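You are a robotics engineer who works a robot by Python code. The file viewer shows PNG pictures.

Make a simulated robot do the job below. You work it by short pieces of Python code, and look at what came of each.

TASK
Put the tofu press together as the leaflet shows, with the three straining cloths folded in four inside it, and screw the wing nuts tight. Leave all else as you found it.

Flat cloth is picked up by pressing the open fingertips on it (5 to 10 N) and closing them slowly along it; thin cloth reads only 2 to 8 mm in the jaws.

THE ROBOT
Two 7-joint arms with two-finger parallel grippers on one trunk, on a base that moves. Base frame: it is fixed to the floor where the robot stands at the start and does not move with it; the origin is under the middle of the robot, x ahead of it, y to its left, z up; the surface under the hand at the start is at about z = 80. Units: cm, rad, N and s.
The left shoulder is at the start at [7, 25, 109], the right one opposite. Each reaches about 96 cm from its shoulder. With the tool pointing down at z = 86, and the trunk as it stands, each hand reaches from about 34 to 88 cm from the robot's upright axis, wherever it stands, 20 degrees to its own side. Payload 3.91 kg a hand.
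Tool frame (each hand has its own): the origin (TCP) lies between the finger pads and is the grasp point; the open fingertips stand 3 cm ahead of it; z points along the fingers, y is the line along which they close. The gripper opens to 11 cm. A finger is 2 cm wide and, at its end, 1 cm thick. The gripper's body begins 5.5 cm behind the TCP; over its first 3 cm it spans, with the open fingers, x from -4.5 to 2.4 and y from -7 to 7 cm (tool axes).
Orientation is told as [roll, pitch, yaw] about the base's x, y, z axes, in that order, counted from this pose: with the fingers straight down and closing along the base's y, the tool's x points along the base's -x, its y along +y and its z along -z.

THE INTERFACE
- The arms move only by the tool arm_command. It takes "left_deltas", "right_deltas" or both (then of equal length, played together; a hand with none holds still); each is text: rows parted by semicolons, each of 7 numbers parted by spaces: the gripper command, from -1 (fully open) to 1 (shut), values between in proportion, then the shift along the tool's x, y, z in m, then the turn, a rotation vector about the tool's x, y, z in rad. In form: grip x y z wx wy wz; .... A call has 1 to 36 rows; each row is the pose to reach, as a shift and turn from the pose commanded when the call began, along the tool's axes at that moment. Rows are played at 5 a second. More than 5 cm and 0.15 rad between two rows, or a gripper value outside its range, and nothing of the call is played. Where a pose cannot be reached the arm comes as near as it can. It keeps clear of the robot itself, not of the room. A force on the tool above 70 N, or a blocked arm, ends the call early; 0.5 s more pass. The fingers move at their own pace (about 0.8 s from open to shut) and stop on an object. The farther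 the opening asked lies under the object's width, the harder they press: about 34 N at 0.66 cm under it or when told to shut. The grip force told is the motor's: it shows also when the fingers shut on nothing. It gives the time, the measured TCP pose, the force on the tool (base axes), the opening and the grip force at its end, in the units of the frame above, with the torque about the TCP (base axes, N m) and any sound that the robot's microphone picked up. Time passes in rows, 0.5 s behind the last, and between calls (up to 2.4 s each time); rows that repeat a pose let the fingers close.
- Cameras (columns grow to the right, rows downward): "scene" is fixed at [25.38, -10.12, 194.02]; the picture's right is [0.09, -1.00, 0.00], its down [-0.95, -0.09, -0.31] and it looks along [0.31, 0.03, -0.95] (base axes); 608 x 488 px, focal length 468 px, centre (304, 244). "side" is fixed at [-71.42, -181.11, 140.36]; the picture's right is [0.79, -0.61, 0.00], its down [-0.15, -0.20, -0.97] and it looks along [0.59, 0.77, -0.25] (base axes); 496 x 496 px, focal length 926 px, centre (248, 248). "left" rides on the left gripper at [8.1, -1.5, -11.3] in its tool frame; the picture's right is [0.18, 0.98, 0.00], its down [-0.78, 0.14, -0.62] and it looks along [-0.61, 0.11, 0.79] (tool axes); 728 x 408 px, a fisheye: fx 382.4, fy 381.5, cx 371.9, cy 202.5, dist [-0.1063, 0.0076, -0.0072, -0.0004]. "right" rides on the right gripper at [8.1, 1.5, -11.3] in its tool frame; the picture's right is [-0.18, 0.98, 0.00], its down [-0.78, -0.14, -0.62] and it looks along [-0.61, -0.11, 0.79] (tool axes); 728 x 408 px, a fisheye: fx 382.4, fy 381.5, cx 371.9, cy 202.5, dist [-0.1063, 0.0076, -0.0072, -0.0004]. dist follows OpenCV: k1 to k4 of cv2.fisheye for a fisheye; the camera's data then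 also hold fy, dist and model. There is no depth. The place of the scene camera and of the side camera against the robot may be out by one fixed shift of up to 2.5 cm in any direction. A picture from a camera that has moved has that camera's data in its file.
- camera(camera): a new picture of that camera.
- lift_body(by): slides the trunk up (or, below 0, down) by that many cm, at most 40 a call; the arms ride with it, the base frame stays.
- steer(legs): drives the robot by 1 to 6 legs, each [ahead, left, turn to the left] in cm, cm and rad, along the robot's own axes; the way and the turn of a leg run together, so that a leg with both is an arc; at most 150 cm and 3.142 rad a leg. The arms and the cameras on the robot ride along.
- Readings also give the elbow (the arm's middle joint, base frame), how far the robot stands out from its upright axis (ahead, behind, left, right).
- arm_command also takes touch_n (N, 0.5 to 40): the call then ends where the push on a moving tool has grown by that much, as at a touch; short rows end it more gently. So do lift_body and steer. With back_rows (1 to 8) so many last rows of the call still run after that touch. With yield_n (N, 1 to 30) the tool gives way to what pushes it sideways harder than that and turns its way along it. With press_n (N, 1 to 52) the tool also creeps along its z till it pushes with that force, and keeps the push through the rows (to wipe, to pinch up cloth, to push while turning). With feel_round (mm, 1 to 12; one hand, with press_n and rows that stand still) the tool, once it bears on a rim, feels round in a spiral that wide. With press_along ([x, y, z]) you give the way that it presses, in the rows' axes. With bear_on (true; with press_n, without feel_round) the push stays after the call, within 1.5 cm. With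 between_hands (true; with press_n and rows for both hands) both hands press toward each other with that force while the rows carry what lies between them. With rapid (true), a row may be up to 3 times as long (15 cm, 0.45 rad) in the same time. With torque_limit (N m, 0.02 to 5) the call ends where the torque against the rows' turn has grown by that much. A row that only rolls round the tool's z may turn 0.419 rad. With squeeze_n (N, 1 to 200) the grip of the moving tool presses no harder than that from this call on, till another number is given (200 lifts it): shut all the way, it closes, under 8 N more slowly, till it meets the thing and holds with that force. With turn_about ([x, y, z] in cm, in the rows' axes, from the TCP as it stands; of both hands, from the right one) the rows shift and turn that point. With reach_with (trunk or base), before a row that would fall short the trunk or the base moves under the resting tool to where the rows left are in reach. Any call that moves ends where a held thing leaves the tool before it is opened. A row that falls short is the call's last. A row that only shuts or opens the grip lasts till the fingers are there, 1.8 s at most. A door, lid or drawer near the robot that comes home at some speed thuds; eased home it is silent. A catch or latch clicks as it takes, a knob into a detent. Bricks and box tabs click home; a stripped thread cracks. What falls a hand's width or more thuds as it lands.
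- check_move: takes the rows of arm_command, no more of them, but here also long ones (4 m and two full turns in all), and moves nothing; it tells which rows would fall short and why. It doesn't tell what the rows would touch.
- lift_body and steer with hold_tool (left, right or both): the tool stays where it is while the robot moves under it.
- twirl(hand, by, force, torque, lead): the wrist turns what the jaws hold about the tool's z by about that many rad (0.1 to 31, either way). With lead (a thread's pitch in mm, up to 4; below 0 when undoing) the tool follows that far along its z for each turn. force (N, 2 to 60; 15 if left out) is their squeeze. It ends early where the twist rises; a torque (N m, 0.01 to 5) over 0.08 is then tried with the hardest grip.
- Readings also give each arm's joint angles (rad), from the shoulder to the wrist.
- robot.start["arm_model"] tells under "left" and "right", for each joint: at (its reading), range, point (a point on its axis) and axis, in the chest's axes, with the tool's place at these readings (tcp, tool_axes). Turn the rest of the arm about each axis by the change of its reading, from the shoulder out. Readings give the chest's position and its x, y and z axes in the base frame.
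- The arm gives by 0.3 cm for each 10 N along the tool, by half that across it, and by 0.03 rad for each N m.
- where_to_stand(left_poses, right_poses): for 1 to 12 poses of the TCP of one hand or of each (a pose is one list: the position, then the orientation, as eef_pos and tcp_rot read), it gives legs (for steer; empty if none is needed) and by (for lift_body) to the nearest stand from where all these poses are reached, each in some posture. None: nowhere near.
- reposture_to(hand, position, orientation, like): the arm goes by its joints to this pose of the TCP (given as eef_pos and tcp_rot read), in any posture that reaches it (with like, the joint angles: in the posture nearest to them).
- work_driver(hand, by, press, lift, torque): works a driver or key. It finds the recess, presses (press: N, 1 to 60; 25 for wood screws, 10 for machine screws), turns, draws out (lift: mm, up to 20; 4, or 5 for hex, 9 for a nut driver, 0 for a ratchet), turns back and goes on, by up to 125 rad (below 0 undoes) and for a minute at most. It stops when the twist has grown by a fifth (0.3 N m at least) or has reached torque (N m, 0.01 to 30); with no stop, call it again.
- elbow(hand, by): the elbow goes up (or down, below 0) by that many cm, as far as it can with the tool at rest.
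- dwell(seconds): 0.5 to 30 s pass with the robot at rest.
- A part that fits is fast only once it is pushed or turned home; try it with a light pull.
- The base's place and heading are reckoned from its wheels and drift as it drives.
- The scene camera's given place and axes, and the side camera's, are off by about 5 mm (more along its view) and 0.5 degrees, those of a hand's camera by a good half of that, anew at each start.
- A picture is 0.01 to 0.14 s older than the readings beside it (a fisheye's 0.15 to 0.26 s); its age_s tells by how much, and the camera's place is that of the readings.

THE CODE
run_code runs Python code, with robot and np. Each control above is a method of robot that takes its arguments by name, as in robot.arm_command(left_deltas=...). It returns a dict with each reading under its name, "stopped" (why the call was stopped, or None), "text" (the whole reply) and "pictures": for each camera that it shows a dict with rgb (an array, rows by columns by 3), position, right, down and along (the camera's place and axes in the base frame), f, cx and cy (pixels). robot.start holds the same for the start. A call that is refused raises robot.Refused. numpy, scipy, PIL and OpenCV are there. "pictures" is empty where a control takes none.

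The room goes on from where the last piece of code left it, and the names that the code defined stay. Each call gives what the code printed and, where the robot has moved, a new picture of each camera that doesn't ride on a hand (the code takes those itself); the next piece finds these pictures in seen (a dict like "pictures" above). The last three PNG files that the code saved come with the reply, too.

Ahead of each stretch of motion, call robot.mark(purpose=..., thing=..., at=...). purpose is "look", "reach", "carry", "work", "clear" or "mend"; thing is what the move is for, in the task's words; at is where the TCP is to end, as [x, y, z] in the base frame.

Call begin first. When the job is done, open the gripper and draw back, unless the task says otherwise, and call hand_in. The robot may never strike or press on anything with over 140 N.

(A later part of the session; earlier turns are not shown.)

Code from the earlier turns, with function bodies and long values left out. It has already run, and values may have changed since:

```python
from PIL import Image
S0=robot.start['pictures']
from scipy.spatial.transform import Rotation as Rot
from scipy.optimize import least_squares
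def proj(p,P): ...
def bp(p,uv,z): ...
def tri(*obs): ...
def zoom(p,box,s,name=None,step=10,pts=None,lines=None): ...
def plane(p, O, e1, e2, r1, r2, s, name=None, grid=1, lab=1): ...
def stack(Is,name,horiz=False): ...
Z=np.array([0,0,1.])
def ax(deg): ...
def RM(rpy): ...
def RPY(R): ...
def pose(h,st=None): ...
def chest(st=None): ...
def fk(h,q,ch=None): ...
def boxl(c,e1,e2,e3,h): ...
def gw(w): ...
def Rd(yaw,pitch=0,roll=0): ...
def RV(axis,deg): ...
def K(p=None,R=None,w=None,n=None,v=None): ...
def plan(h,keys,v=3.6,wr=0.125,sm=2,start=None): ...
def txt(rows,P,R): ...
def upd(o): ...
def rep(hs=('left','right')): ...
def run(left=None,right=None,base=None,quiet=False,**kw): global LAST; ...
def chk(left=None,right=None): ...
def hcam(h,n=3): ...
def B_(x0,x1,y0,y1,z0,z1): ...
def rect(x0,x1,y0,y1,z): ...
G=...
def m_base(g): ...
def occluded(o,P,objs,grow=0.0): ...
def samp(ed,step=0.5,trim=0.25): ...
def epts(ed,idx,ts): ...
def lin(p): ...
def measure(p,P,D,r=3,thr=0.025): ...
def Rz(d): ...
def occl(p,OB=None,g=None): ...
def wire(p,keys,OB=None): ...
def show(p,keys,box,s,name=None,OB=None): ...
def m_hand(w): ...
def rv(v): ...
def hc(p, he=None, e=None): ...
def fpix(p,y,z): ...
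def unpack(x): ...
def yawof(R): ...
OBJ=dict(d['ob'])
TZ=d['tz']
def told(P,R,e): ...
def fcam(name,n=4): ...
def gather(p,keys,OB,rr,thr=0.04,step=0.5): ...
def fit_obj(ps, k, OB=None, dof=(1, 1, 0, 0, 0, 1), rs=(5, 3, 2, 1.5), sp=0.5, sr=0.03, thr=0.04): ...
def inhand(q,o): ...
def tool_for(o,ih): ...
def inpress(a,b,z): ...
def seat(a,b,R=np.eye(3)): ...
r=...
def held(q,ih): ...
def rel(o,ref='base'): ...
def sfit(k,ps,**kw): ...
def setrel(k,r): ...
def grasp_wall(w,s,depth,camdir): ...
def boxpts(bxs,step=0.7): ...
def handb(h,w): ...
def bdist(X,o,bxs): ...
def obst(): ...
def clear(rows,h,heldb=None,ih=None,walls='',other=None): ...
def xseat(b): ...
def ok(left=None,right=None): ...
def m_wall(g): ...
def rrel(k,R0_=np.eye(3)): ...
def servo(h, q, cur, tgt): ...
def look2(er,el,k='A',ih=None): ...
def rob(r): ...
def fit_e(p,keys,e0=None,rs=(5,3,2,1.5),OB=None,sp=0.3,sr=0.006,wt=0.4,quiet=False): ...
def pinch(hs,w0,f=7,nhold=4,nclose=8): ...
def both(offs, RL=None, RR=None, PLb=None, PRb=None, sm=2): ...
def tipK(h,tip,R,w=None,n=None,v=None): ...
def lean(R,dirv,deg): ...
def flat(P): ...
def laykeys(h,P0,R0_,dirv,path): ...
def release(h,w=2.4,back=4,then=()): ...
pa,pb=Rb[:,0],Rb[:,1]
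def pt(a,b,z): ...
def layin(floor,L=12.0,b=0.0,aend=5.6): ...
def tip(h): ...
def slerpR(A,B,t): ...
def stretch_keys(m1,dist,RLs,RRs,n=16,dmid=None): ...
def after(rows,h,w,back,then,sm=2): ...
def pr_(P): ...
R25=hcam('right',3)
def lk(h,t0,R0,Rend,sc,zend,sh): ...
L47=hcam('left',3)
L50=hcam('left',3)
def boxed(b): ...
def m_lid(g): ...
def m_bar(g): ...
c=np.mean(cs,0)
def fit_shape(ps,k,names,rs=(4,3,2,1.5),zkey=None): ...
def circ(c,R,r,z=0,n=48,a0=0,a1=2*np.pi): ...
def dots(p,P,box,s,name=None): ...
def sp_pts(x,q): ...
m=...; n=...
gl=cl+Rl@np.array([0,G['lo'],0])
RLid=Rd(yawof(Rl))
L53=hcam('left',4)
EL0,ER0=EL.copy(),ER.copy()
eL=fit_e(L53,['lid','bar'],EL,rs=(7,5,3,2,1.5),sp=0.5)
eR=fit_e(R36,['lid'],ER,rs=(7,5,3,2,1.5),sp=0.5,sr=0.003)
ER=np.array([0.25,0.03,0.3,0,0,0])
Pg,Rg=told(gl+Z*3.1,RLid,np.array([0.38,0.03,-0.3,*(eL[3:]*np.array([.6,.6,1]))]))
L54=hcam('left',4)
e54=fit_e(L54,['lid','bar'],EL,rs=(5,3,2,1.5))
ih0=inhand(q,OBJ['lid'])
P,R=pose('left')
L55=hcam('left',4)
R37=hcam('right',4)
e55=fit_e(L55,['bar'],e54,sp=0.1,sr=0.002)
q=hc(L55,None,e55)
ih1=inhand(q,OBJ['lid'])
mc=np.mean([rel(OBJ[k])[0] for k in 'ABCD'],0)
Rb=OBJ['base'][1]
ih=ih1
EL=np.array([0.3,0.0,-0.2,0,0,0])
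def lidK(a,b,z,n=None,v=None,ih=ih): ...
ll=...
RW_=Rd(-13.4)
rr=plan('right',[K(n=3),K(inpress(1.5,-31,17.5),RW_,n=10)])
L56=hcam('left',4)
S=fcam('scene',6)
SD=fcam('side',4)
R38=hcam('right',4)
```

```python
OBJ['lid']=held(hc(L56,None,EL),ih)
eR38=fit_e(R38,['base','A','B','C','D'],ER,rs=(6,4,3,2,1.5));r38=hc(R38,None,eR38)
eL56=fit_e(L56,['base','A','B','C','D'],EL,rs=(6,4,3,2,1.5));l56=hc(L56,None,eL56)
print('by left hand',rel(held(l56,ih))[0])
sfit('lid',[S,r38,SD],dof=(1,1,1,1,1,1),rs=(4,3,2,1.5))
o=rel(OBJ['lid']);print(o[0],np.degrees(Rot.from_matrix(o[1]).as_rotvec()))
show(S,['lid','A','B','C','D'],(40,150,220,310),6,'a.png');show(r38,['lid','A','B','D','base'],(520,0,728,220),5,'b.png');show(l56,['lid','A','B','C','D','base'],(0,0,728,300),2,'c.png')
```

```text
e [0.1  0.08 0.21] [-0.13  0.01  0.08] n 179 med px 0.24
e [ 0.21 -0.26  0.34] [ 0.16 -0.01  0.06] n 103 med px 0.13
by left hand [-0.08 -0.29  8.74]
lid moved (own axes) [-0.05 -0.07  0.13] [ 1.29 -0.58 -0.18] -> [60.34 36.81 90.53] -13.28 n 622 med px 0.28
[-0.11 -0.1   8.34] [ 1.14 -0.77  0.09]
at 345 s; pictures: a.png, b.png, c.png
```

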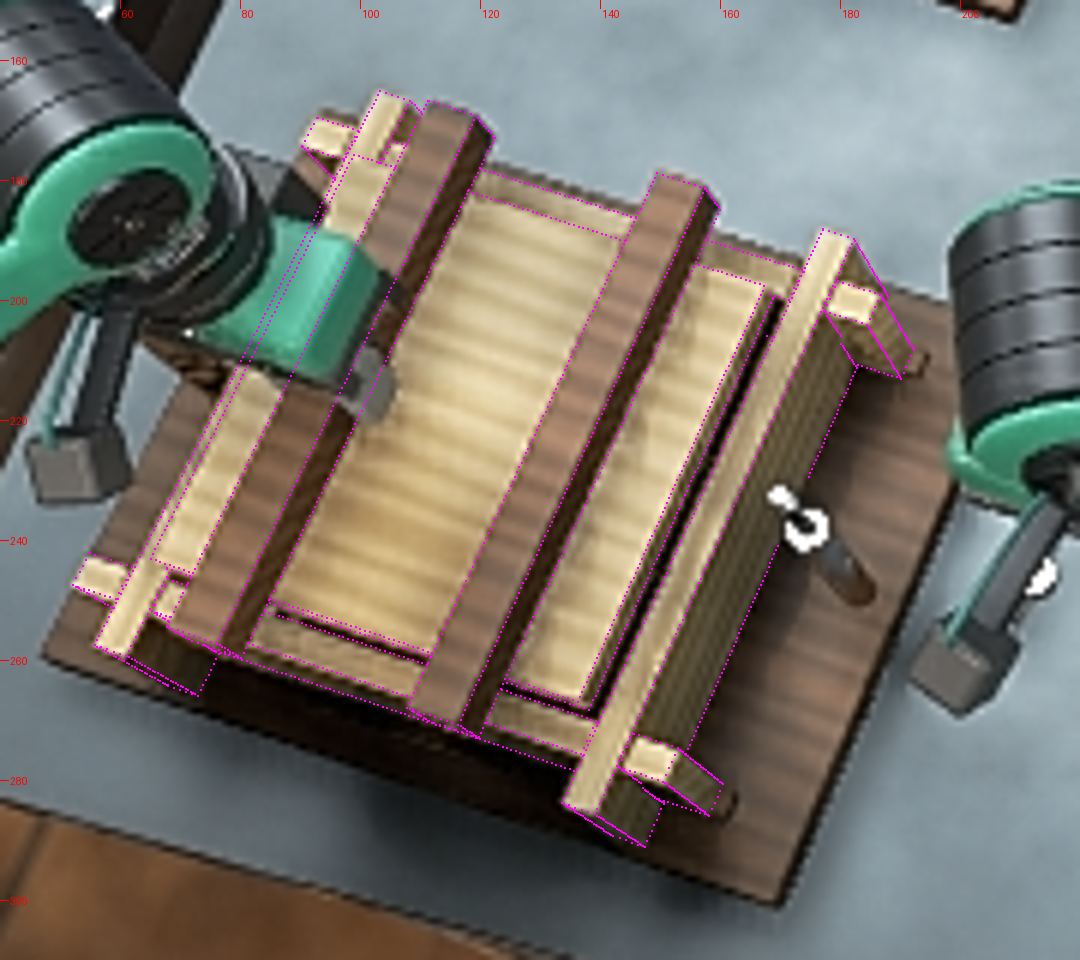

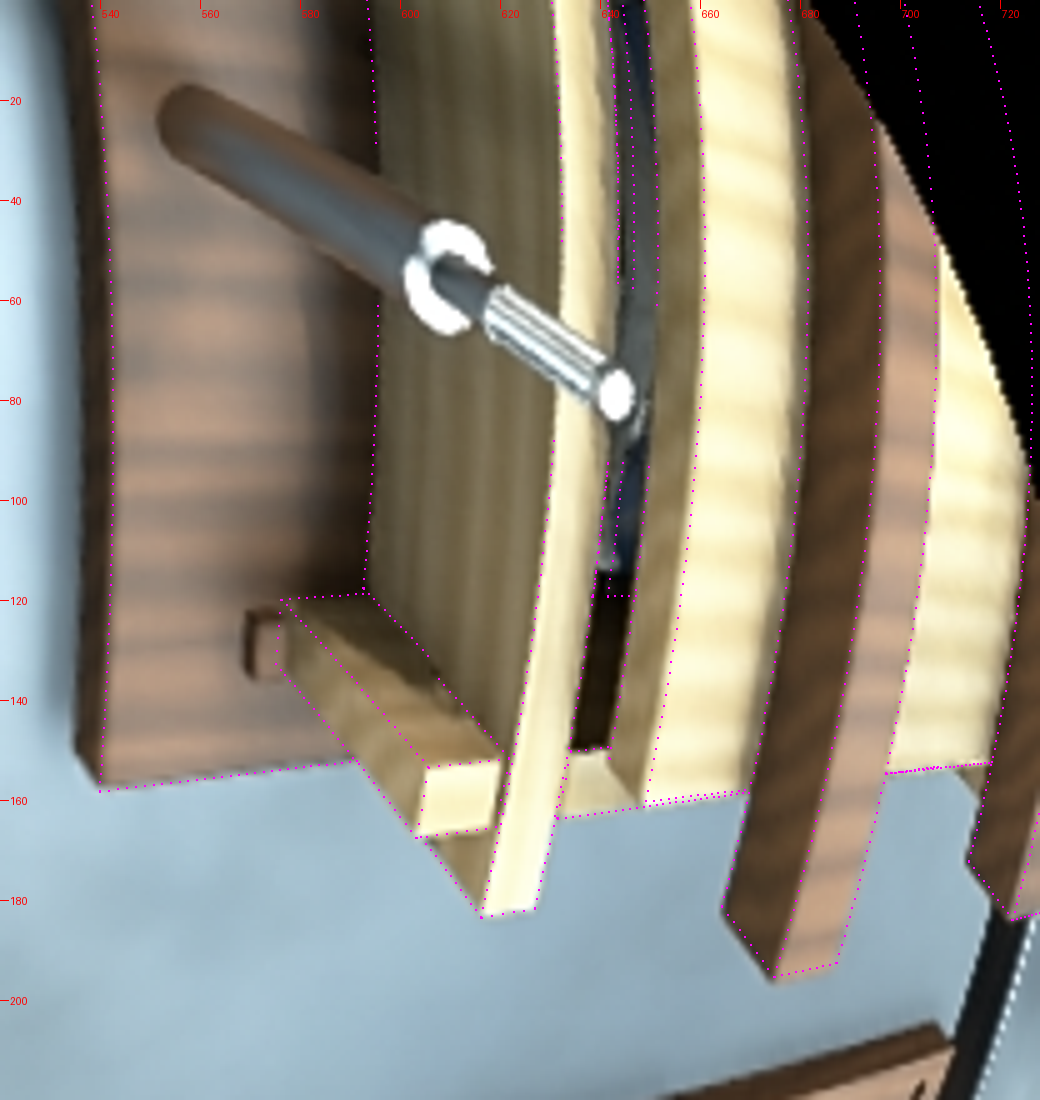

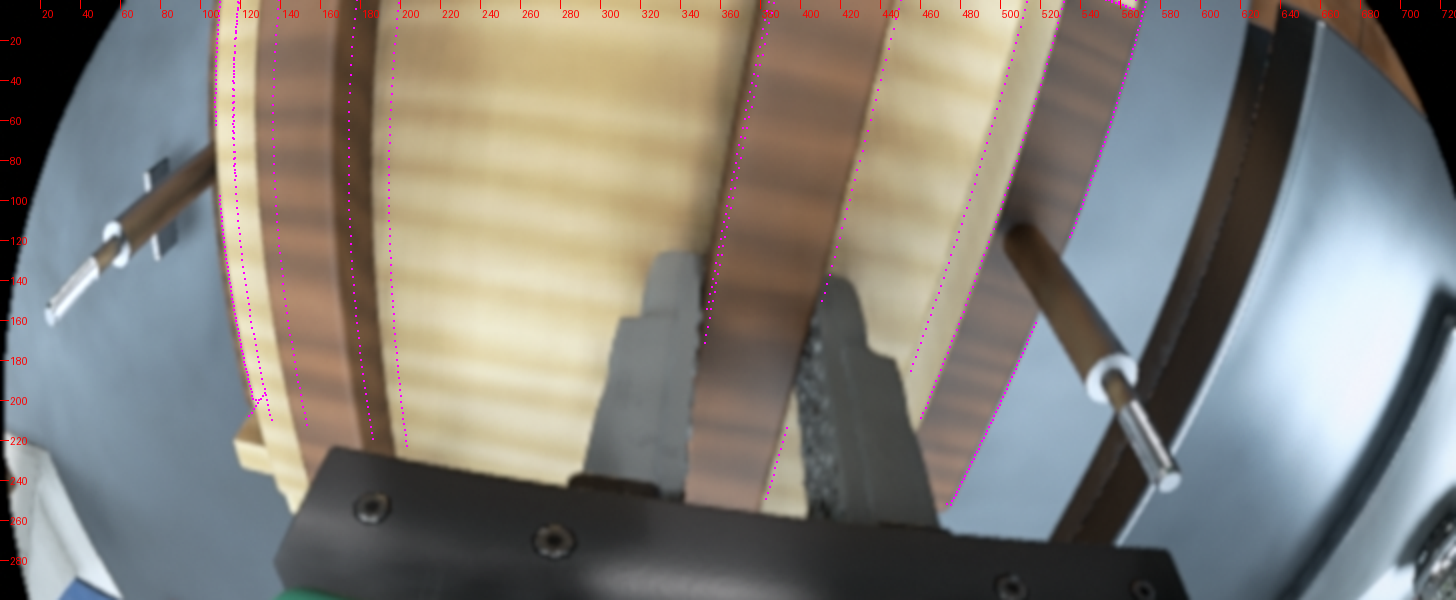

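```python
P,R=pose('left');P1=P+pa*0.09+pb*0.12
ll=[(P1-Z*d,R,1.0) for d in [0.3,0.7,1.1,1.5,1.85,2.1,2.3,2.5,2.7,2.9]]
robot.mark(purpose='carry',thing='lid',at=[float(v) for v in P1-Z*2.4])
run(left=ll,touch_n=6)
S=fcam('scene',6);SD=fcam('side',4);R39=hcam('right',4);r39=hc(R39,None,eR38)
P2=pose('left')[0];OBJ['lid']=(OBJ['lid'][0]+P2-P,Rb)
sfit('lid',[S,r39,SD],dof=(1,1,1,1,1,1),rs=(3,2,1.5))
o=rel(OBJ['lid']);print(o[0],np.degrees(Rot.from_matrix(o[1]).as_rotvec()),P2-P)
zoom(S,(40,150,220,310),5,'a.png',0);zoom(R39,(520,0,728,220),5,'b.png',0)
```

```text
STOPPED: stopped in row 10 (left hand): the force on the tool changed by as much as was asked; the commanded pose now lies on the row's line, as far along as the tool got
["left joints allow a turn about the tool's z of: [3.491, -2.443]", "stopped in row 10 (left hand): the force on the tool changed by as much as was asked; the commanded pose now lies on the row's line, as far along as the tool got"]
t 347.6 rows 10
left p [61.16 41.83 91.54] rpy [ -0.2   0.  -13.3] F [0.7, -0.3, -1.9] T [0.12, 0.16, -0.02] w 2.16 gf 33.9 q [ 2.15  1.43 -2.13  2.17  1.64 -1.54  0.48]
lid moved (own axes) [-0.06 -0.12  0.14] [-0.25  0.15  0.4 ] -> [60.39 36.78 88.39] -12.97 n 600 med px 0.15
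[-0.06 -0.11  6.2 ] [-0.25  0.15  0.4 ] [ 0.14  0.08 -2.28]
at 348 s; pictures: scene, side, a.png, b.png
```

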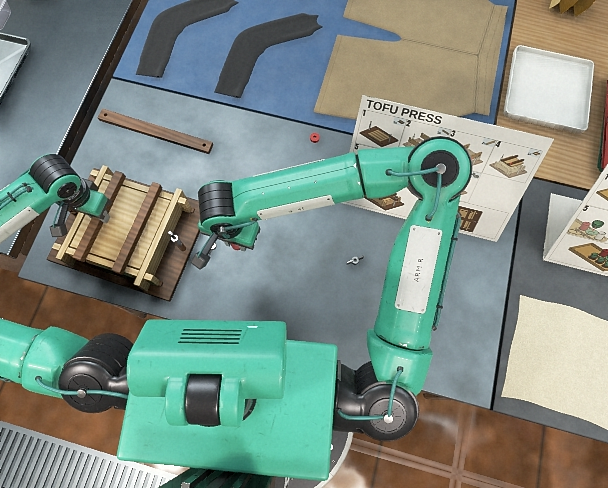

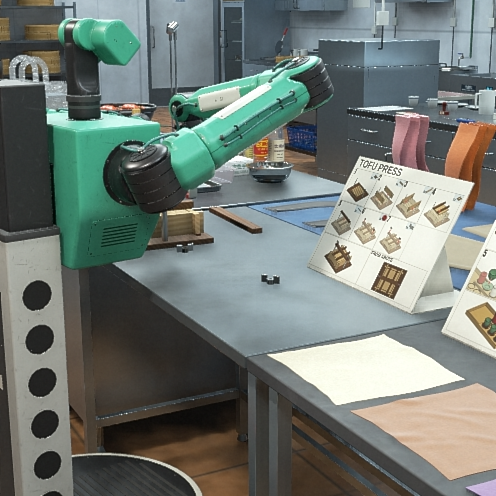

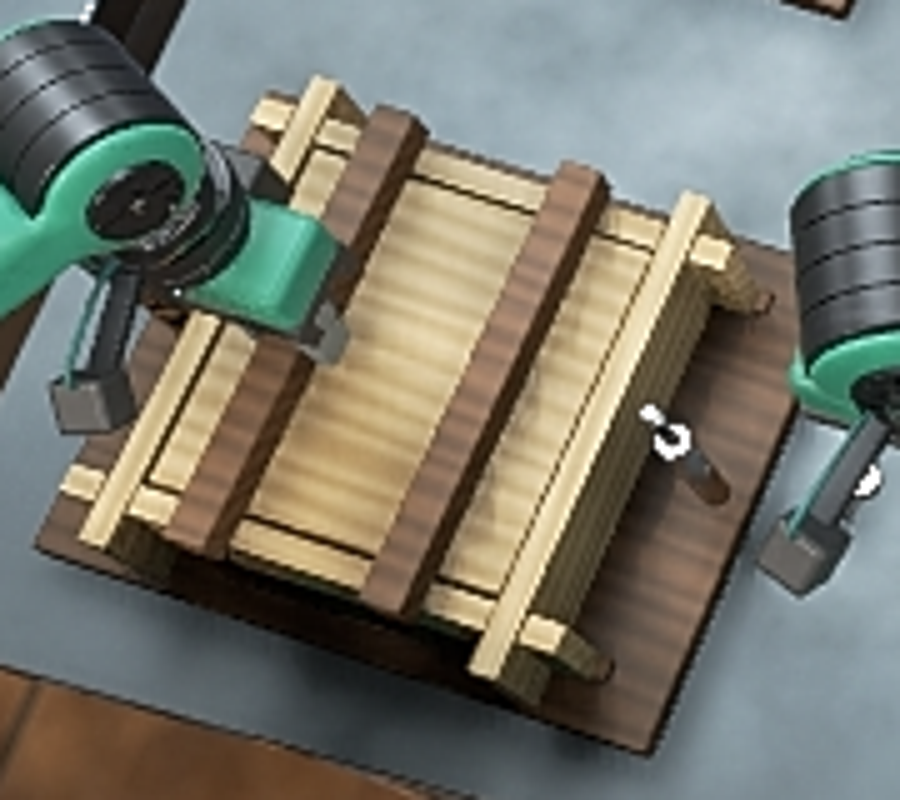

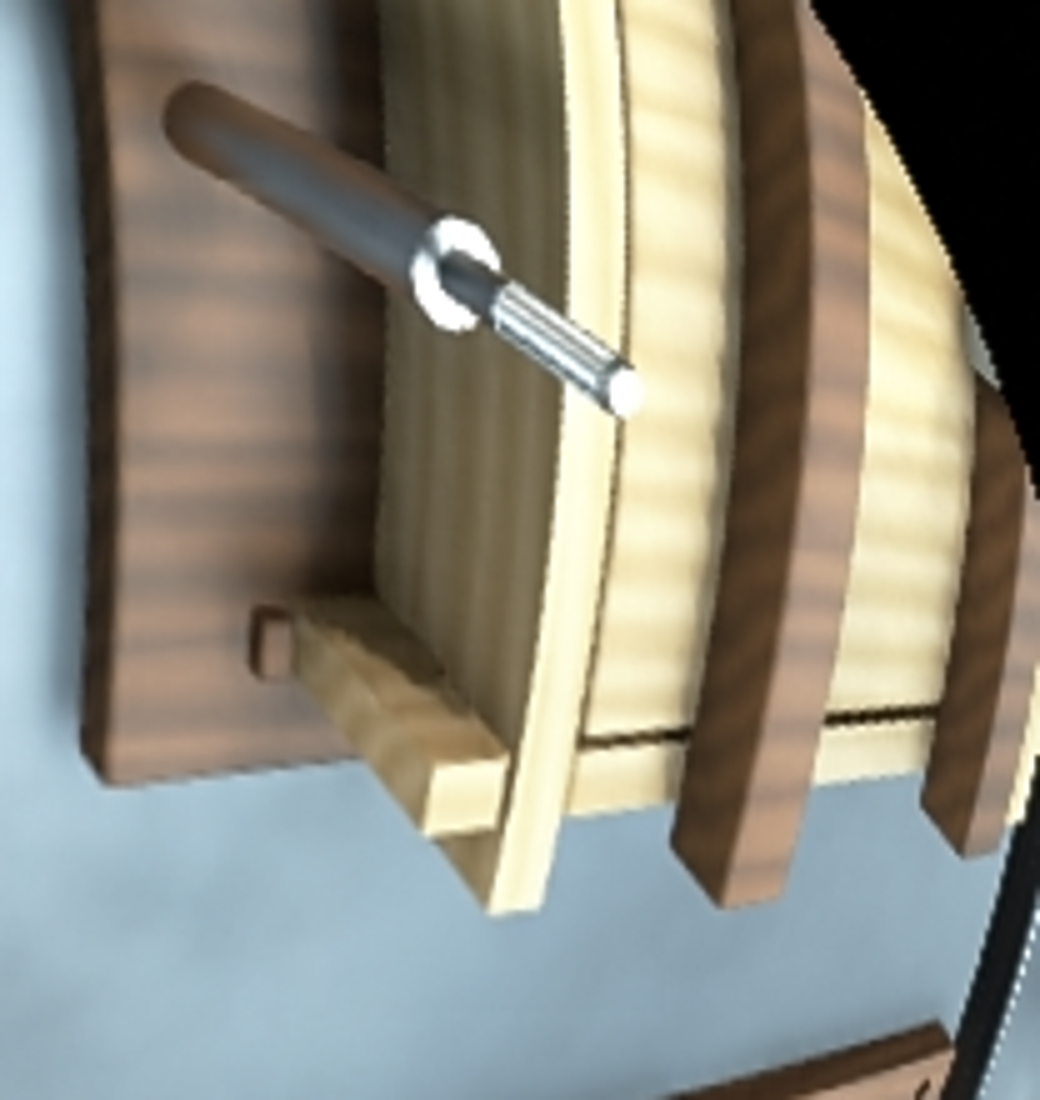

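```python
cbar,Rbar=OBJ['bar'];RB=Rd(yawof(Rbar)-90);EL=np.array([0.22,0.0,-0.2,0,0,0])
Pg=np.array([cbar[0],cbar[1],TZ+0.15+3])-EL[:3]
P,R=pose('left')
ll=[(P,R,gw(4.0))]*2+plan('left',[K(P+Z*4.5+pa*0.8,n=2.2),K([76,39,97],Rd(-55),5.2,n=5.5),K(Pg+Z*8,RB,5.4,n=6),K(Pg+Z*2.5,RB,5.4,n=2),K(Pg,RB,5.2,n=2)],start=(P,R,gw(4.0)))
clear(ll,'left',walls='ABCD');print(len(ll));assert ok(ll)
robot.mark(purpose='reach',thing='cross bar',at=[float(v) for v in Pg])
run(left=ll)
L57=hcam('left',4);S=fcam('scene',6);R40=hcam('right',4)
e57=fit_e(L57,['bar'],EL,sp=0.15);q=hc(L57,None,e57);print(inhand(q,OBJ['bar'])[0])
show(q,['bar'],(100,0,628,300),2.5,'a.png');zoom(S,(40,90,230,310),4.5,'b.png',0)
```

```text
{'hand-posts': (3.4, 1), 'hand-C': (1.5, 0), 'hand-table': (0.4, 21)}
22
["left joints allow a turn about the tool's z of: [1.571, -4.538]"]
t 353.3 rows 22
left p [90.22 36.16 83.68] rpy [   0.1    0.  -103.7] F [0.6, 0.0, -0.2] T [0.02, 0.1, 0.03] w 5.36 gf 0.1 q [ 1.7   0.7  -1.98  1.19  1.79 -1.31 -1.37]
e [ 0.12  0.03 -0.09] [0.04 0.13 0.08] n 44 med px 0.24
[0.03 0.15 1.87]
at 353 s; pictures: scene, side, a.png, b.png
```

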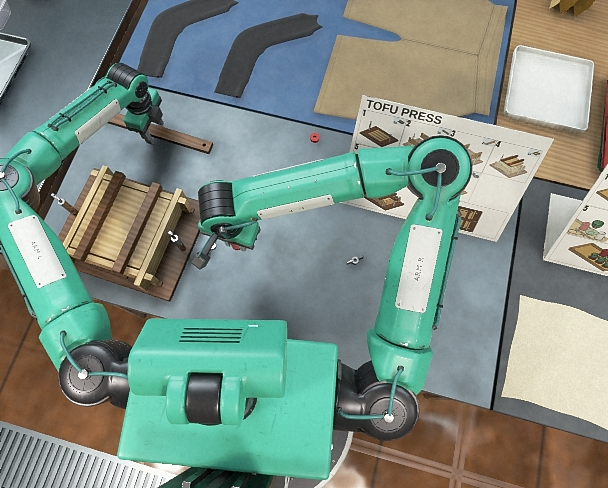

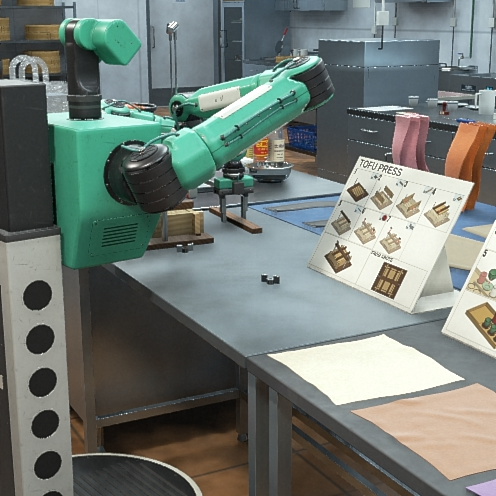

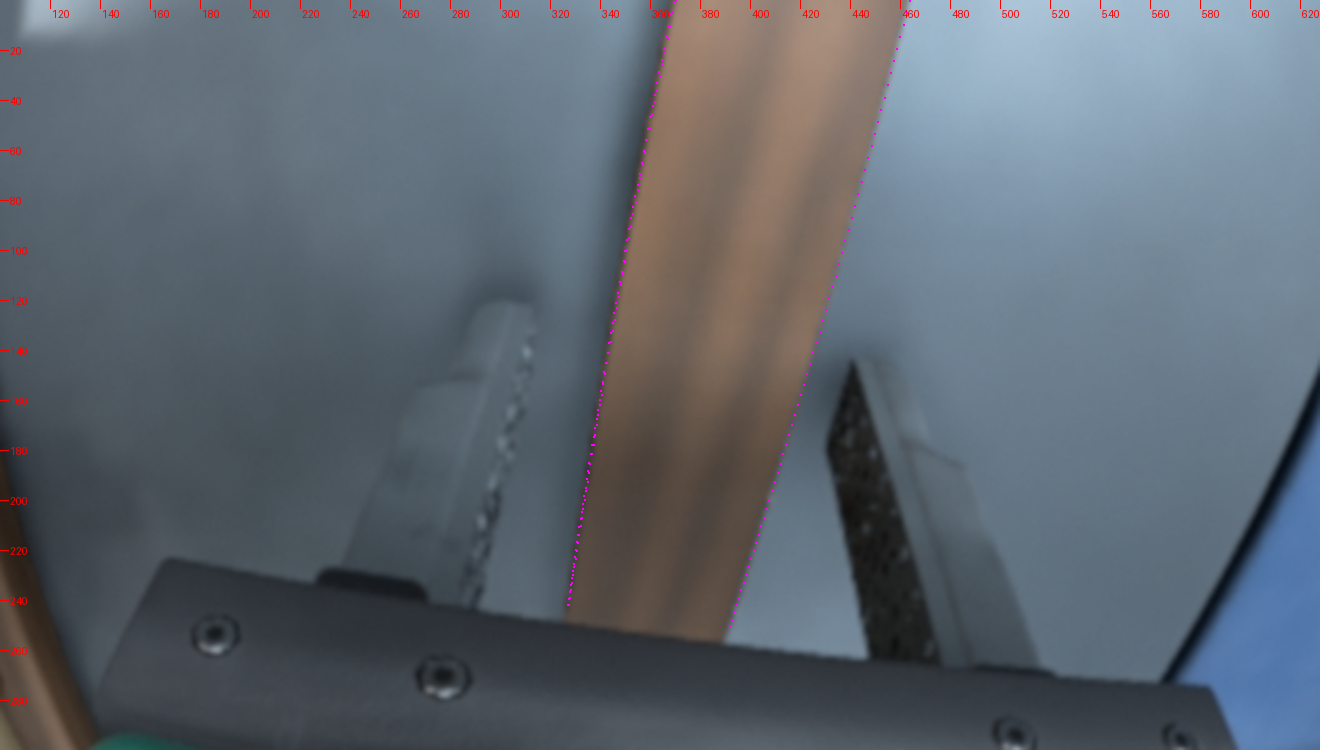

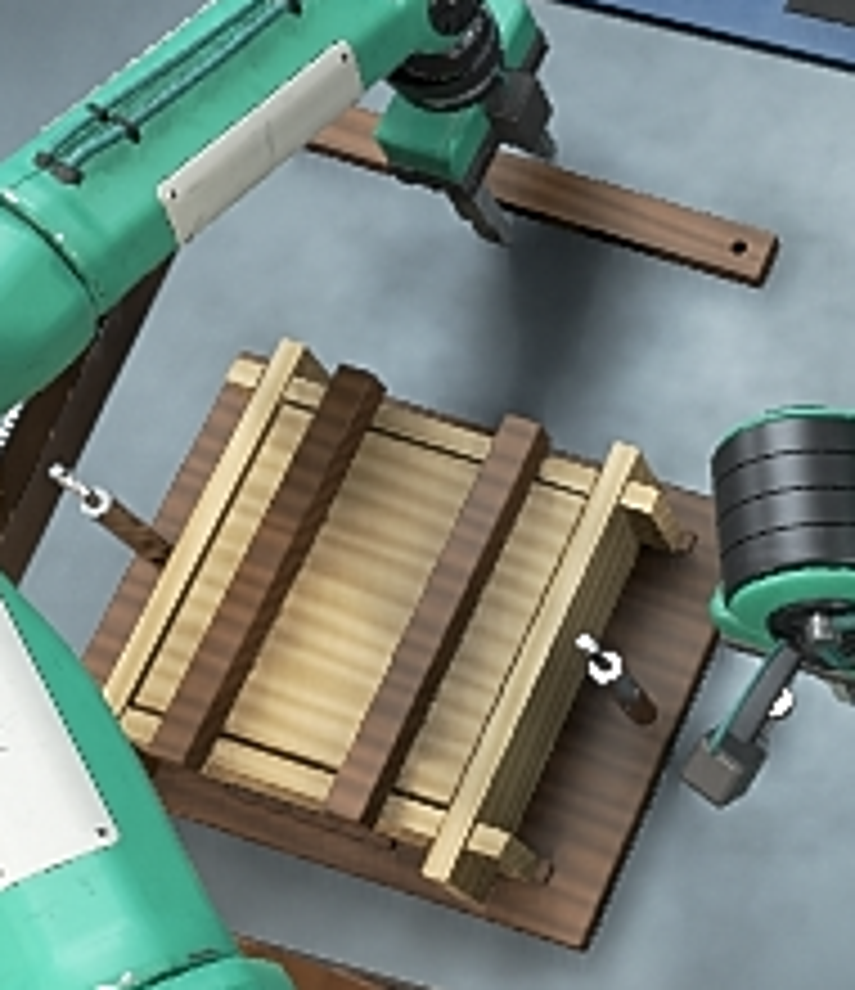

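```python
r40=hc(R40,None,eR38);S_posts=S
sfit('lid',[S,r40],dof=(1,1,1,0,0,1),rs=(3,2,1.5));print(rel(OBJ['lid'])[0])
pR_=inpress(0,-14.8,12.4);pL_=inpress(0,14.8,12.4)
I3=np.eye(3)
def postpts(c): return np.vstack([circ(c,I3,0.33,0,16)[0],circ(c,I3,0.75,-4.2,24)[0],circ(c,I3,0.75,-12.4,24)[0]])
a=dots(r40,postpts(pR_),(545,10,660,95),9)
b=dots(hc(L56,None,np.array([0.3,-0.1,0.0,0,0,0])),postpts(pL_),(490,100,600,255),5)
a.save('a.png');b.save('b.png')
stack([dots(S,postpts(pR_),(162,226,192,256),20),dots(S,postpts(pL_),(48,188,78,218),20)],'c.png',True)
```

```text
lid moved (own axes) [-0.02 -0.04  0.04] [ 0.    0.   -0.12] -> [60.36 36.75 88.43] -13.08 n 528 med px 0.14
[-0.08 -0.15  6.24]
at 353 s; pictures: a.png, b.png, c.png
```

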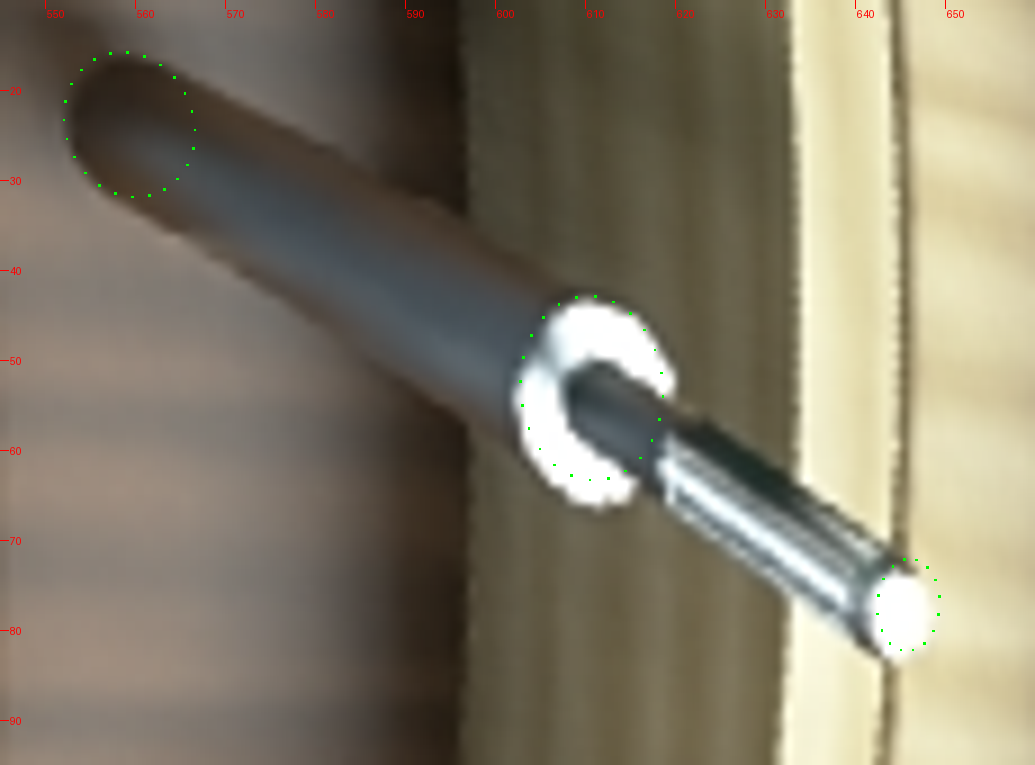

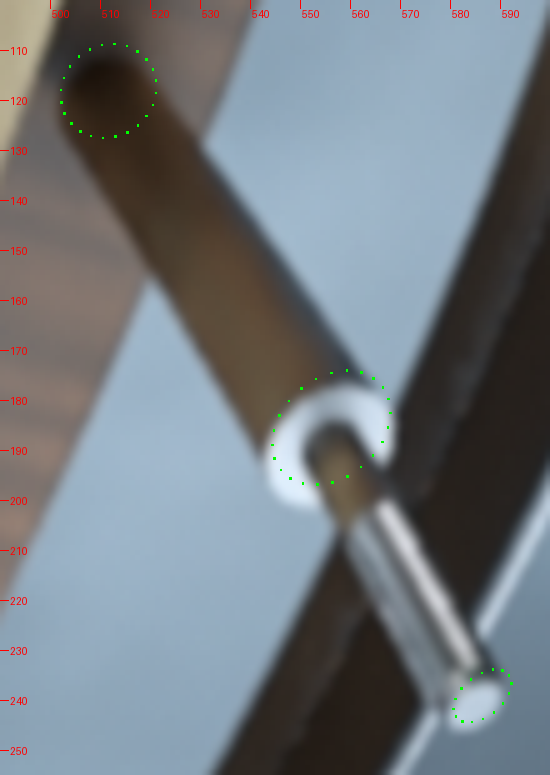

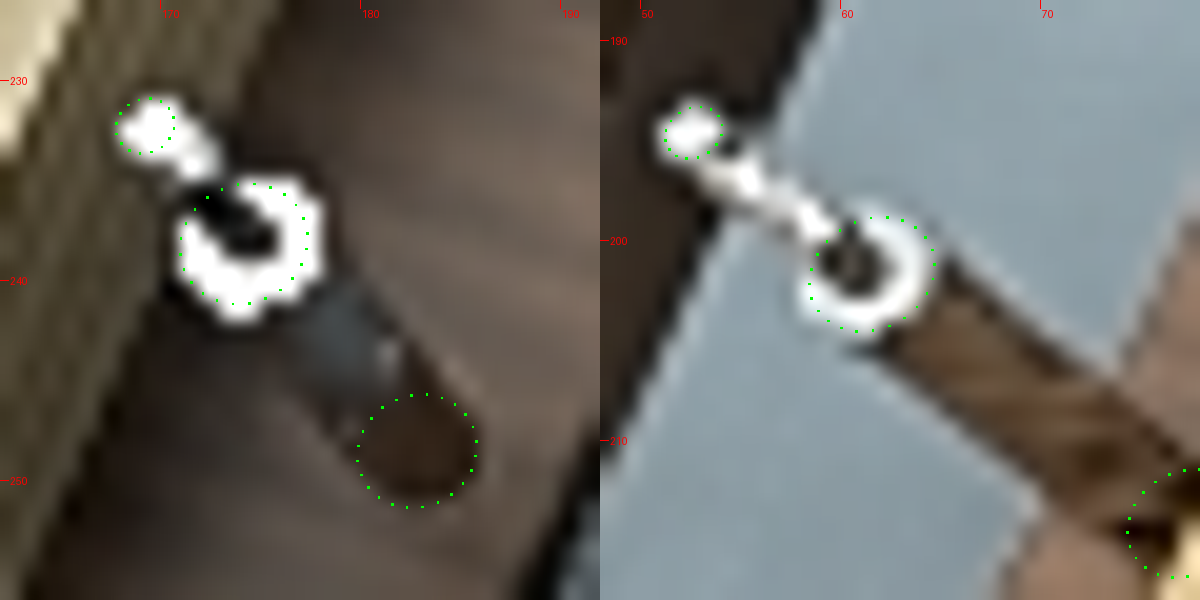

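```python
def fit_circ(q,c0,r0,R=np.eye(3),rs=(3,2,1.5),n=24,fixr=False,thr=0.03,keep=None):
    # circle in the plane through c0 with axes R: returns centre, radius
    lin(q);x=np.array([0,0,r0])
    def pts(x): return circ(c0+R@np.array([x[0],x[1],0]),R,r0 if fixr else x[2],0,n)
    for rr in rs:
        P,D=pts(x);m,nn,k=measure(q,P,D,rr,thr)
        if keep is not None: k&=keep(P)
        s=least_squares(lambda x:np.r_[((proj(q,pts(x)[0][k])-m[k])*nn[k]).sum(1)/0.4,(x[2]-r0)/0.3],x,loss='soft_l1');x=s.x
    return c0+R@np.array([x[0],x[1],0]),x[2],int(k.sum()),round(float(np.median(abs(s.fun))*.4),2)
cbar,Rbar=OBJ['bar']
for nm,q in [('L53',hc(L53,None,eL)),('L54',hc(L54,None,e54)),('L55',hc(L55,None,e55)),('R25',hc(R25,None,ER0)),('S',S0 if 'S0' in globals() else S)]:
    for sgn in (-1,1):
        c0=cbar+Rbar@np.array([0,sgn*14.8,0]);uv=proj(q,c0)
        if not(10<uv[0]<700 and 10<uv[1]<220) or (nm=='S' and sgn>0): continue
        c,r,n,m=fit_circ(q,c0,0.45,Rbar);print(nm,sgn,Rbar.T@(c-cbar),round(r,3),n,m)
c,r,n,m=fit_circ(r40,pR_,0.3);print('tip R',pr_(c),r,n,m)
c,r,n,m=fit_circ(r40,pR_-Z*4.2,0.8);print('sh R',pr_(c),r,n,m)
for pp in (pR_,pL_):
    c,r,n,m=fit_circ(S,pp,0.3,rs=(1.5,1));print('tip S',pr_(c),r,n,m)
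    c,r,n,m=fit_circ(S,pp-Z*4.2,0.8,rs=(1.5,1));print('sh S',pr_(c),r,n,m)
```

```text
L53 -1 [ -0.01 -14.9    0.  ] 0.433 24 0.03
L53 1 [ 0.03 14.87  0.  ] 0.415 24 0.07
L54 -1 [  0.01 -14.92   0.  ] 0.461 24 0.05
L55 -1 [  0.01 -14.94   0.  ] 0.46 24 0.07
R25 -1 [  0.17 -14.46   0.  ] 0.437 24 0.06
R25 1 [ 0.11 15.4   0.  ] 0.033 24 0.12
Traceback (most recent call last):
  File "code136", line 14, in <module>
    c0=cbar+Rbar@np.array([0,sgn*14.8,0]);uv=proj(q,c0)
                                             ~~~~^^^^^^
  File "code3", line 7, in proj
    P=np.asarray(P,float); c=(P-np.asarray(p['position']))@camR(p).T
                                           ~^^^^^^^^^^^^
KeyError: 'position'
at 353 s; pictures: none, as the robot has not moved
```

```python
c0=cbar+Rbar@np.array([0,-14.9,0]);c,r,n,m=fit_circ(S,c0,0.45,Rbar,rs=(1.5,1));print('S hole',Rbar.T@(c-cbar),r,n,m)
c,r,n,m=fit_circ(r40,pR_,0.3);print('tip R',pr_(c),r,n,m)
c,r,n,m=fit_circ(r40,pR_-Z*4.2,0.8);print('sh R',pr_(c),r,n,m)
for pp in (pR_,pL_):
    c,r,n,m=fit_circ(S,pp,0.3,rs=(1.5,1));print('tip S',pr_(c),r,n,m)
    c,r,n,m=fit_circ(S,pp-Z*4.2,0.8,rs=(1.5,1));print('sh S',pr_(c),r,n,m)
# joint fit of the posts (place, tip and shoulder height) in several hand pictures
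obs=[]
for nm,p,e0,keys in [('R38',R38,eR38,None),('L50',L50,EL0,['base','A','B','D']),('L47',L47,EL0,['base','A','B','D'])]:
    OB={k:v for k,v in OBJ.items() if k in('base','A','B','C','D')}
    e=e0 if keys is None else fit_e(p,keys,e0,OB=OB)
    q=hc(p,None,e)
    for dz,r0 in((0,0.3),(-4.2,0.8)):
        uv=proj(q,pR_+Z*dz)
        if np.hypot(uv[0]-372,uv[1]-202)<325:
            c,r,n,m=fit_circ(q,pR_+Z*dz,r0);print(nm,dz,pr_(c),round(r,2),n,m,'cam',pr_(q['position']))
```

```text
S hole [ -0.   -14.86   0.  ] 0.3847122285954066 24 0.09
tip R [  0.08 -14.88  12.4 ] 0.3040979846084197 24 0.12
sh R [  0.13 -14.74   8.2 ] 0.8182162043296336 23 0.12
tip S [ -0.01 -14.95  12.4 ] 0.33845828999605976 24 0.05
sh S [  0.03 -14.85   8.2 ] 0.8489152204297136 24 0.12
tip S [-0.04 14.84 12.4 ] 0.3030971712925702 24 0.11
sh S [-0.09 14.79  8.2 ] 0.7005337684154676 24 0.16
R38 0 [  0.11 -15.06  12.4 ] 0.31 24 0.06 cam [ -6.36 -29.43  28.43]
R38 -4.2 [  0.16 -14.89   8.2 ] 0.82 24 0.17 cam [ -6.36 -29.43  28.43]
e [ 0.32  0.23 -0.22] [ 0.07 -0.12  0.01] n 293 med px 0.31
L50 -4.2 [  0.14 -14.83   8.2 ] 0.81 21 0.18 cam [ -2.87 -39.64  29.48]
e [ 0.26  0.23 -0.11] [-0.07  0.04 -0.14] n 130 med px 0.28
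at 353 s; pictures: none, as the robot has not moved
```

```python
P,R=pose('left');P1=P+pa*0.12-Z*0.15
run(left=[(P1,R,gw(4.2)),(P1,R,1.0),(P1,R,1.0)])
L58=hcam('left',4);e58=fit_e(L58,['bar'],e57,sp=0.1);q=hc(L58,None,e58);ihb=inhand(q,OBJ['bar']);print(ihb[0],ihb[1])
EL=np.array([0.22,-0.05,-0.1,0,0,0])
def barK(a,b,z,n=None,v=None): return K(*told(*tool_for((inpress(a,b,z),Rb),ihb),EL),n=n,v=v)
print(pr_(OBJ['bar'][0]))
ll=plan('left',[barK(29,6,3.5,v=1.8),barK(24,5,11,v=3),barK(12,2,15.6,v=3),barK(2,0,15.4,v=2.6),barK(0,0,14.5,n=2.5)],sm=3)
clear(ll,'left',m_bar(G)[0],ihb,walls='ABCD');print(len(ll));assert ok(ll)
robot.mark(purpose='carry',thing='cross bar',at=[float(v) for v in ll[-1][0]-Z*4.6])
run(left=ll)
L59=hcam('left',5);S=fcam('scene',8);SD=fcam('side',4);R41=hcam('right',5)
stack([Image.fromarray(np.asarray(p['rgb']).astype(np.uint8)).resize((1092,612),Image.BICUBIC) for p in (L59,R41)],'a.png')
zoom(S,(30,150,220,310),5,'b.png',0)
```

```text
["left joints allow a turn about the tool's z of: [1.571, -4.538]"]
t 354.2 rows 3
left p [90.36 36.17 83.56] rpy [   0.    -0.1 -103.6] F [-0.2, 0.1, 1.1] T [0.08, 0.08, 0.01] w 3.11 gf 34.5 q [ 1.7   0.7  -1.98  1.18  1.79 -1.31 -1.38]
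e [ 0.13  0.02 -0.07] [0.07 0.15 0.05] n 40 med px 0.16
[-0.01  0.01  1.77] [[-0.  1. -0.]
 [ 1.  0. -0.]
 [-0. -0. -1.]]
[29.37  6.26 -0.47]
{'hand-table': (0.6, 0), 'held-posts': (0.7, 19), 'held-table': (0.4, 0)}
20
["left joints allow a turn about the tool's z of: [1.92, -3.84]"]
t 358.5 rows 20
left p [60.21 36.95 98.53] rpy [  -0.3    0.1 -103.2] F [0.6, 0.2, -0.8] T [-0.01, 0.1, 0.02] w 3.11 gf 34.3 q [ 2.15  1.34 -1.94  2.22  1.79 -1.66 -0.94]
at 359 s; pictures: scene, side, a.png, b.png
```

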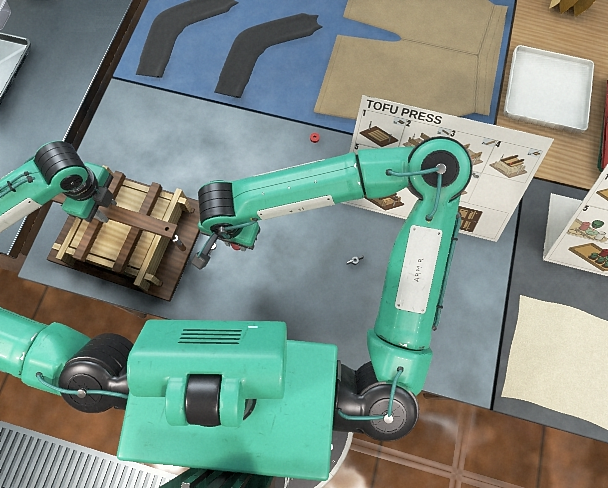

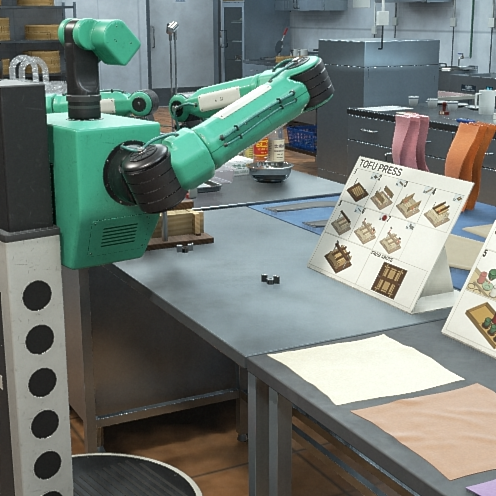

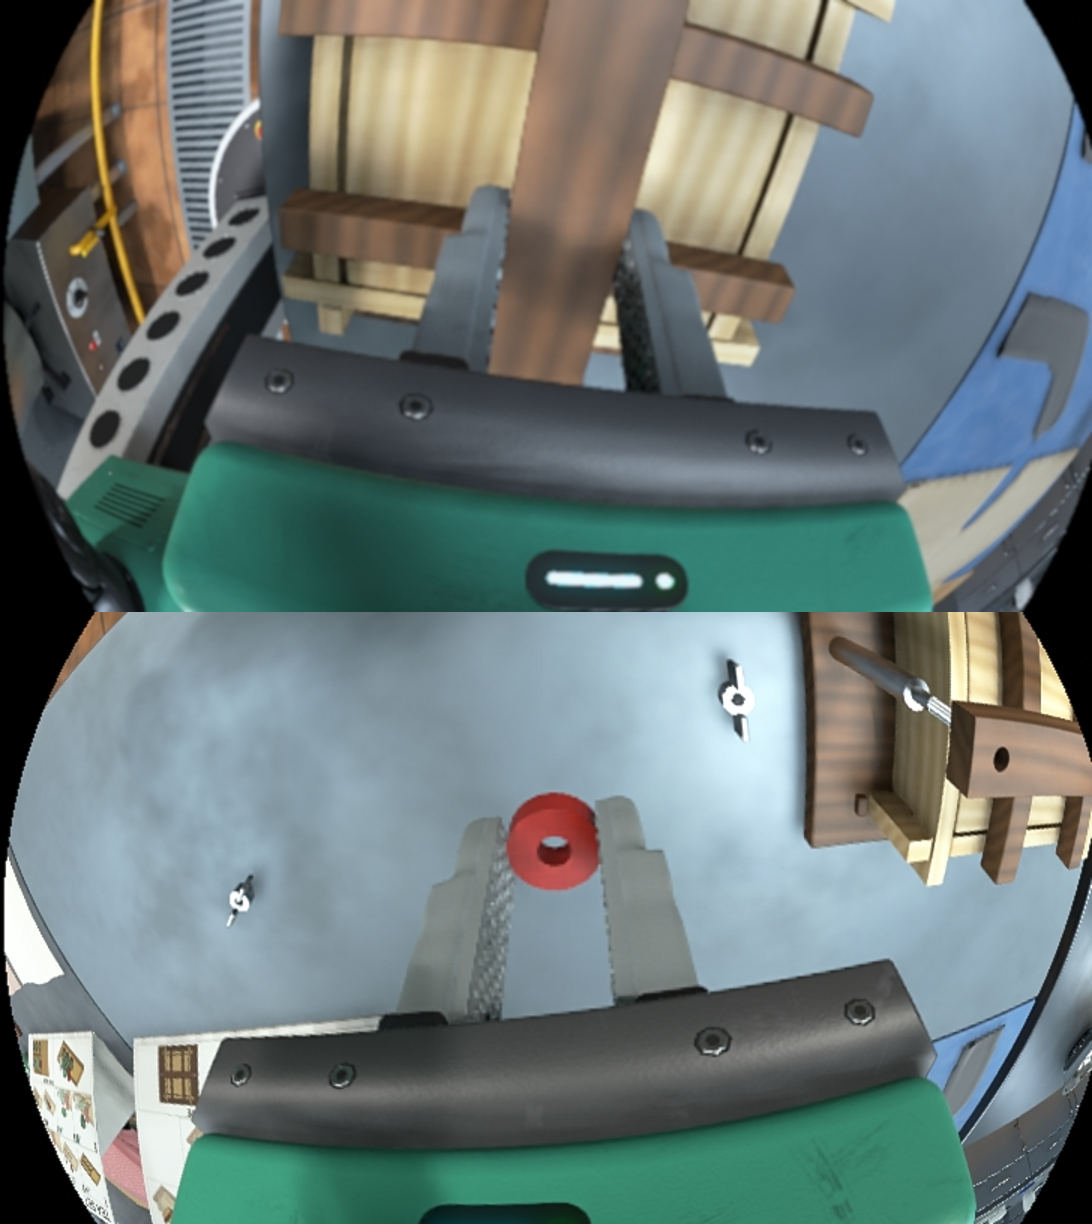

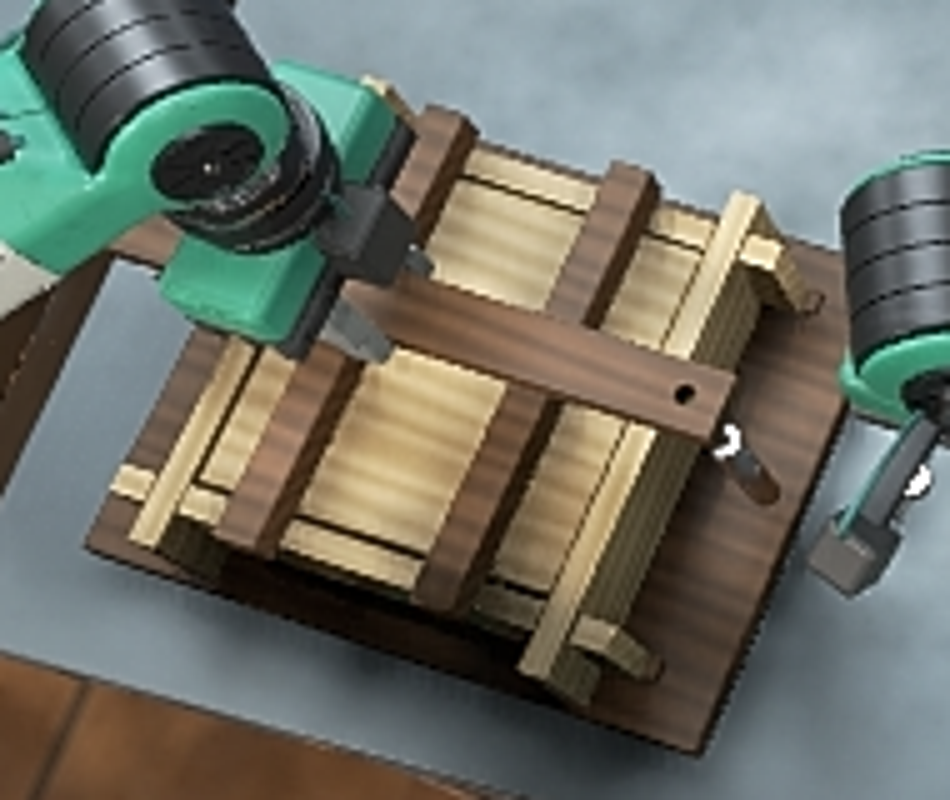

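```python
ST_=['base','A','B','C','D','lid']
OB0={k:OBJ[k] for k in ST_}
OBJ['bar']=held(hc(L59,None,EL),ihb)
e40=fit_e(R40,ST_,eR38,rs=(3,2,1.5),OB=OBJ);e41=fit_e(R41,ST_,e40,rs=(3,2,1.5),OB=OBJ,sp=0.1,sr=0.002)
r40=hc(R40,None,e40);r41=hc(R41,None,e41)
def tri_circ(qs,c0,r0,R=np.eye(3)):
    for it in range(2):
        ob=[(q,proj(q,fit_circ(q,c0,r0,R,rs=(3,2,1.5) if 'tcp' in q else (1.5,1))[0])) for q in qs]
        c0,e=tri(*ob)
    return c0,e
tipR,e=tri_circ([r40,S_posts],inpress(0.05,-14.88,12.35),0.3);print('tip R',pr_(tipR),e)
shR,e=tri_circ([r40,S_posts],inpress(0.05,-14.88,8.25),0.8);print('shoulder R',pr_(shR),e)
for q in (r40,r41): print(pr_(fit_circ(q,shR,0.8,keep=lambda P:np.array([pr_(x)[1] for x in P])<-14.6)[0]))
hR,e=tri_circ([r41,S],bp(r41,(668,98),OBJ['bar'][0][2]),0.45);print('hole R',pr_(hR),e)
e59=fit_e(L59,ST_,EL,rs=(4,3,2,1.5));l59=hc(L59,None,e59)
ob=held(l59,ihb);o=rel(ob);print('bar by left hand',o[0],np.degrees(Rot.from_matrix(o[1]).as_rotvec()),[pr_(ob[0]+ob[1]@np.array([0,s*14.89,0])) for s in(-1,1)])
OBJ['bar']=ob
ob=fit_obj([S,r41,l59],'bar',dof=(1,1,1,1,0,1),rs=(4,3,2,1.5));o=rel(ob);print('bar by all',o[0],np.degrees(Rot.from_matrix(o[1]).as_rotvec()),[pr_(ob[0]+ob[1]@np.array([0,s*14.89,0])) for s in(-1,1)])
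OBJ['bar']=ob
show(l59,ST_+['bar'],(150,0,620,270),3,'a.png');show(r41,ST_+['bar'],(540,0,728,200),5,'b.png');show(S,['bar'],(40,180,190,260),8,'c.png')
```

```text
e [-0.   -0.1   0.35] [-0.18  0.04  0.18] n 236 med px 0.36
e [ 0.   -0.11  0.36] [-0.19  0.03  0.19] n 234 med px 0.36
tip R [  0.02 -14.98  12.4 ] [0.03, 0.03]
shoulder R [  0.06 -14.87   8.21] [0.02, 0.02]
[  0.08 -14.87   8.21]
[  0.08 -14.88   8.21]
hole R [  0.06 -15.01  14.87] [0.07, 0.07]
e [ 0.32 -0.22 -0.14] [-0.24  0.01  0.16] n 270 med px 0.26
bar by left hand [ 0.1  -0.15 14.43] [-0.04  0.08  0.2 ] [array([  0.15, -15.04,  14.44]), array([ 0.04, 14.74, 14.42])]
bar moved (own axes) [-0.  0. -0.] [-1.73  0.   -0.22] -> [60.52 36.71 96.61] -13.37 n 215 med px 0.43
bar by all [ 0.09 -0.15 14.43] [-1.77  0.07 -0.01] [array([  0.09, -15.03,  14.89]), array([ 0.09, 14.74, 13.97])]
at 359 s; pictures: a.png, b.png, c.png
```

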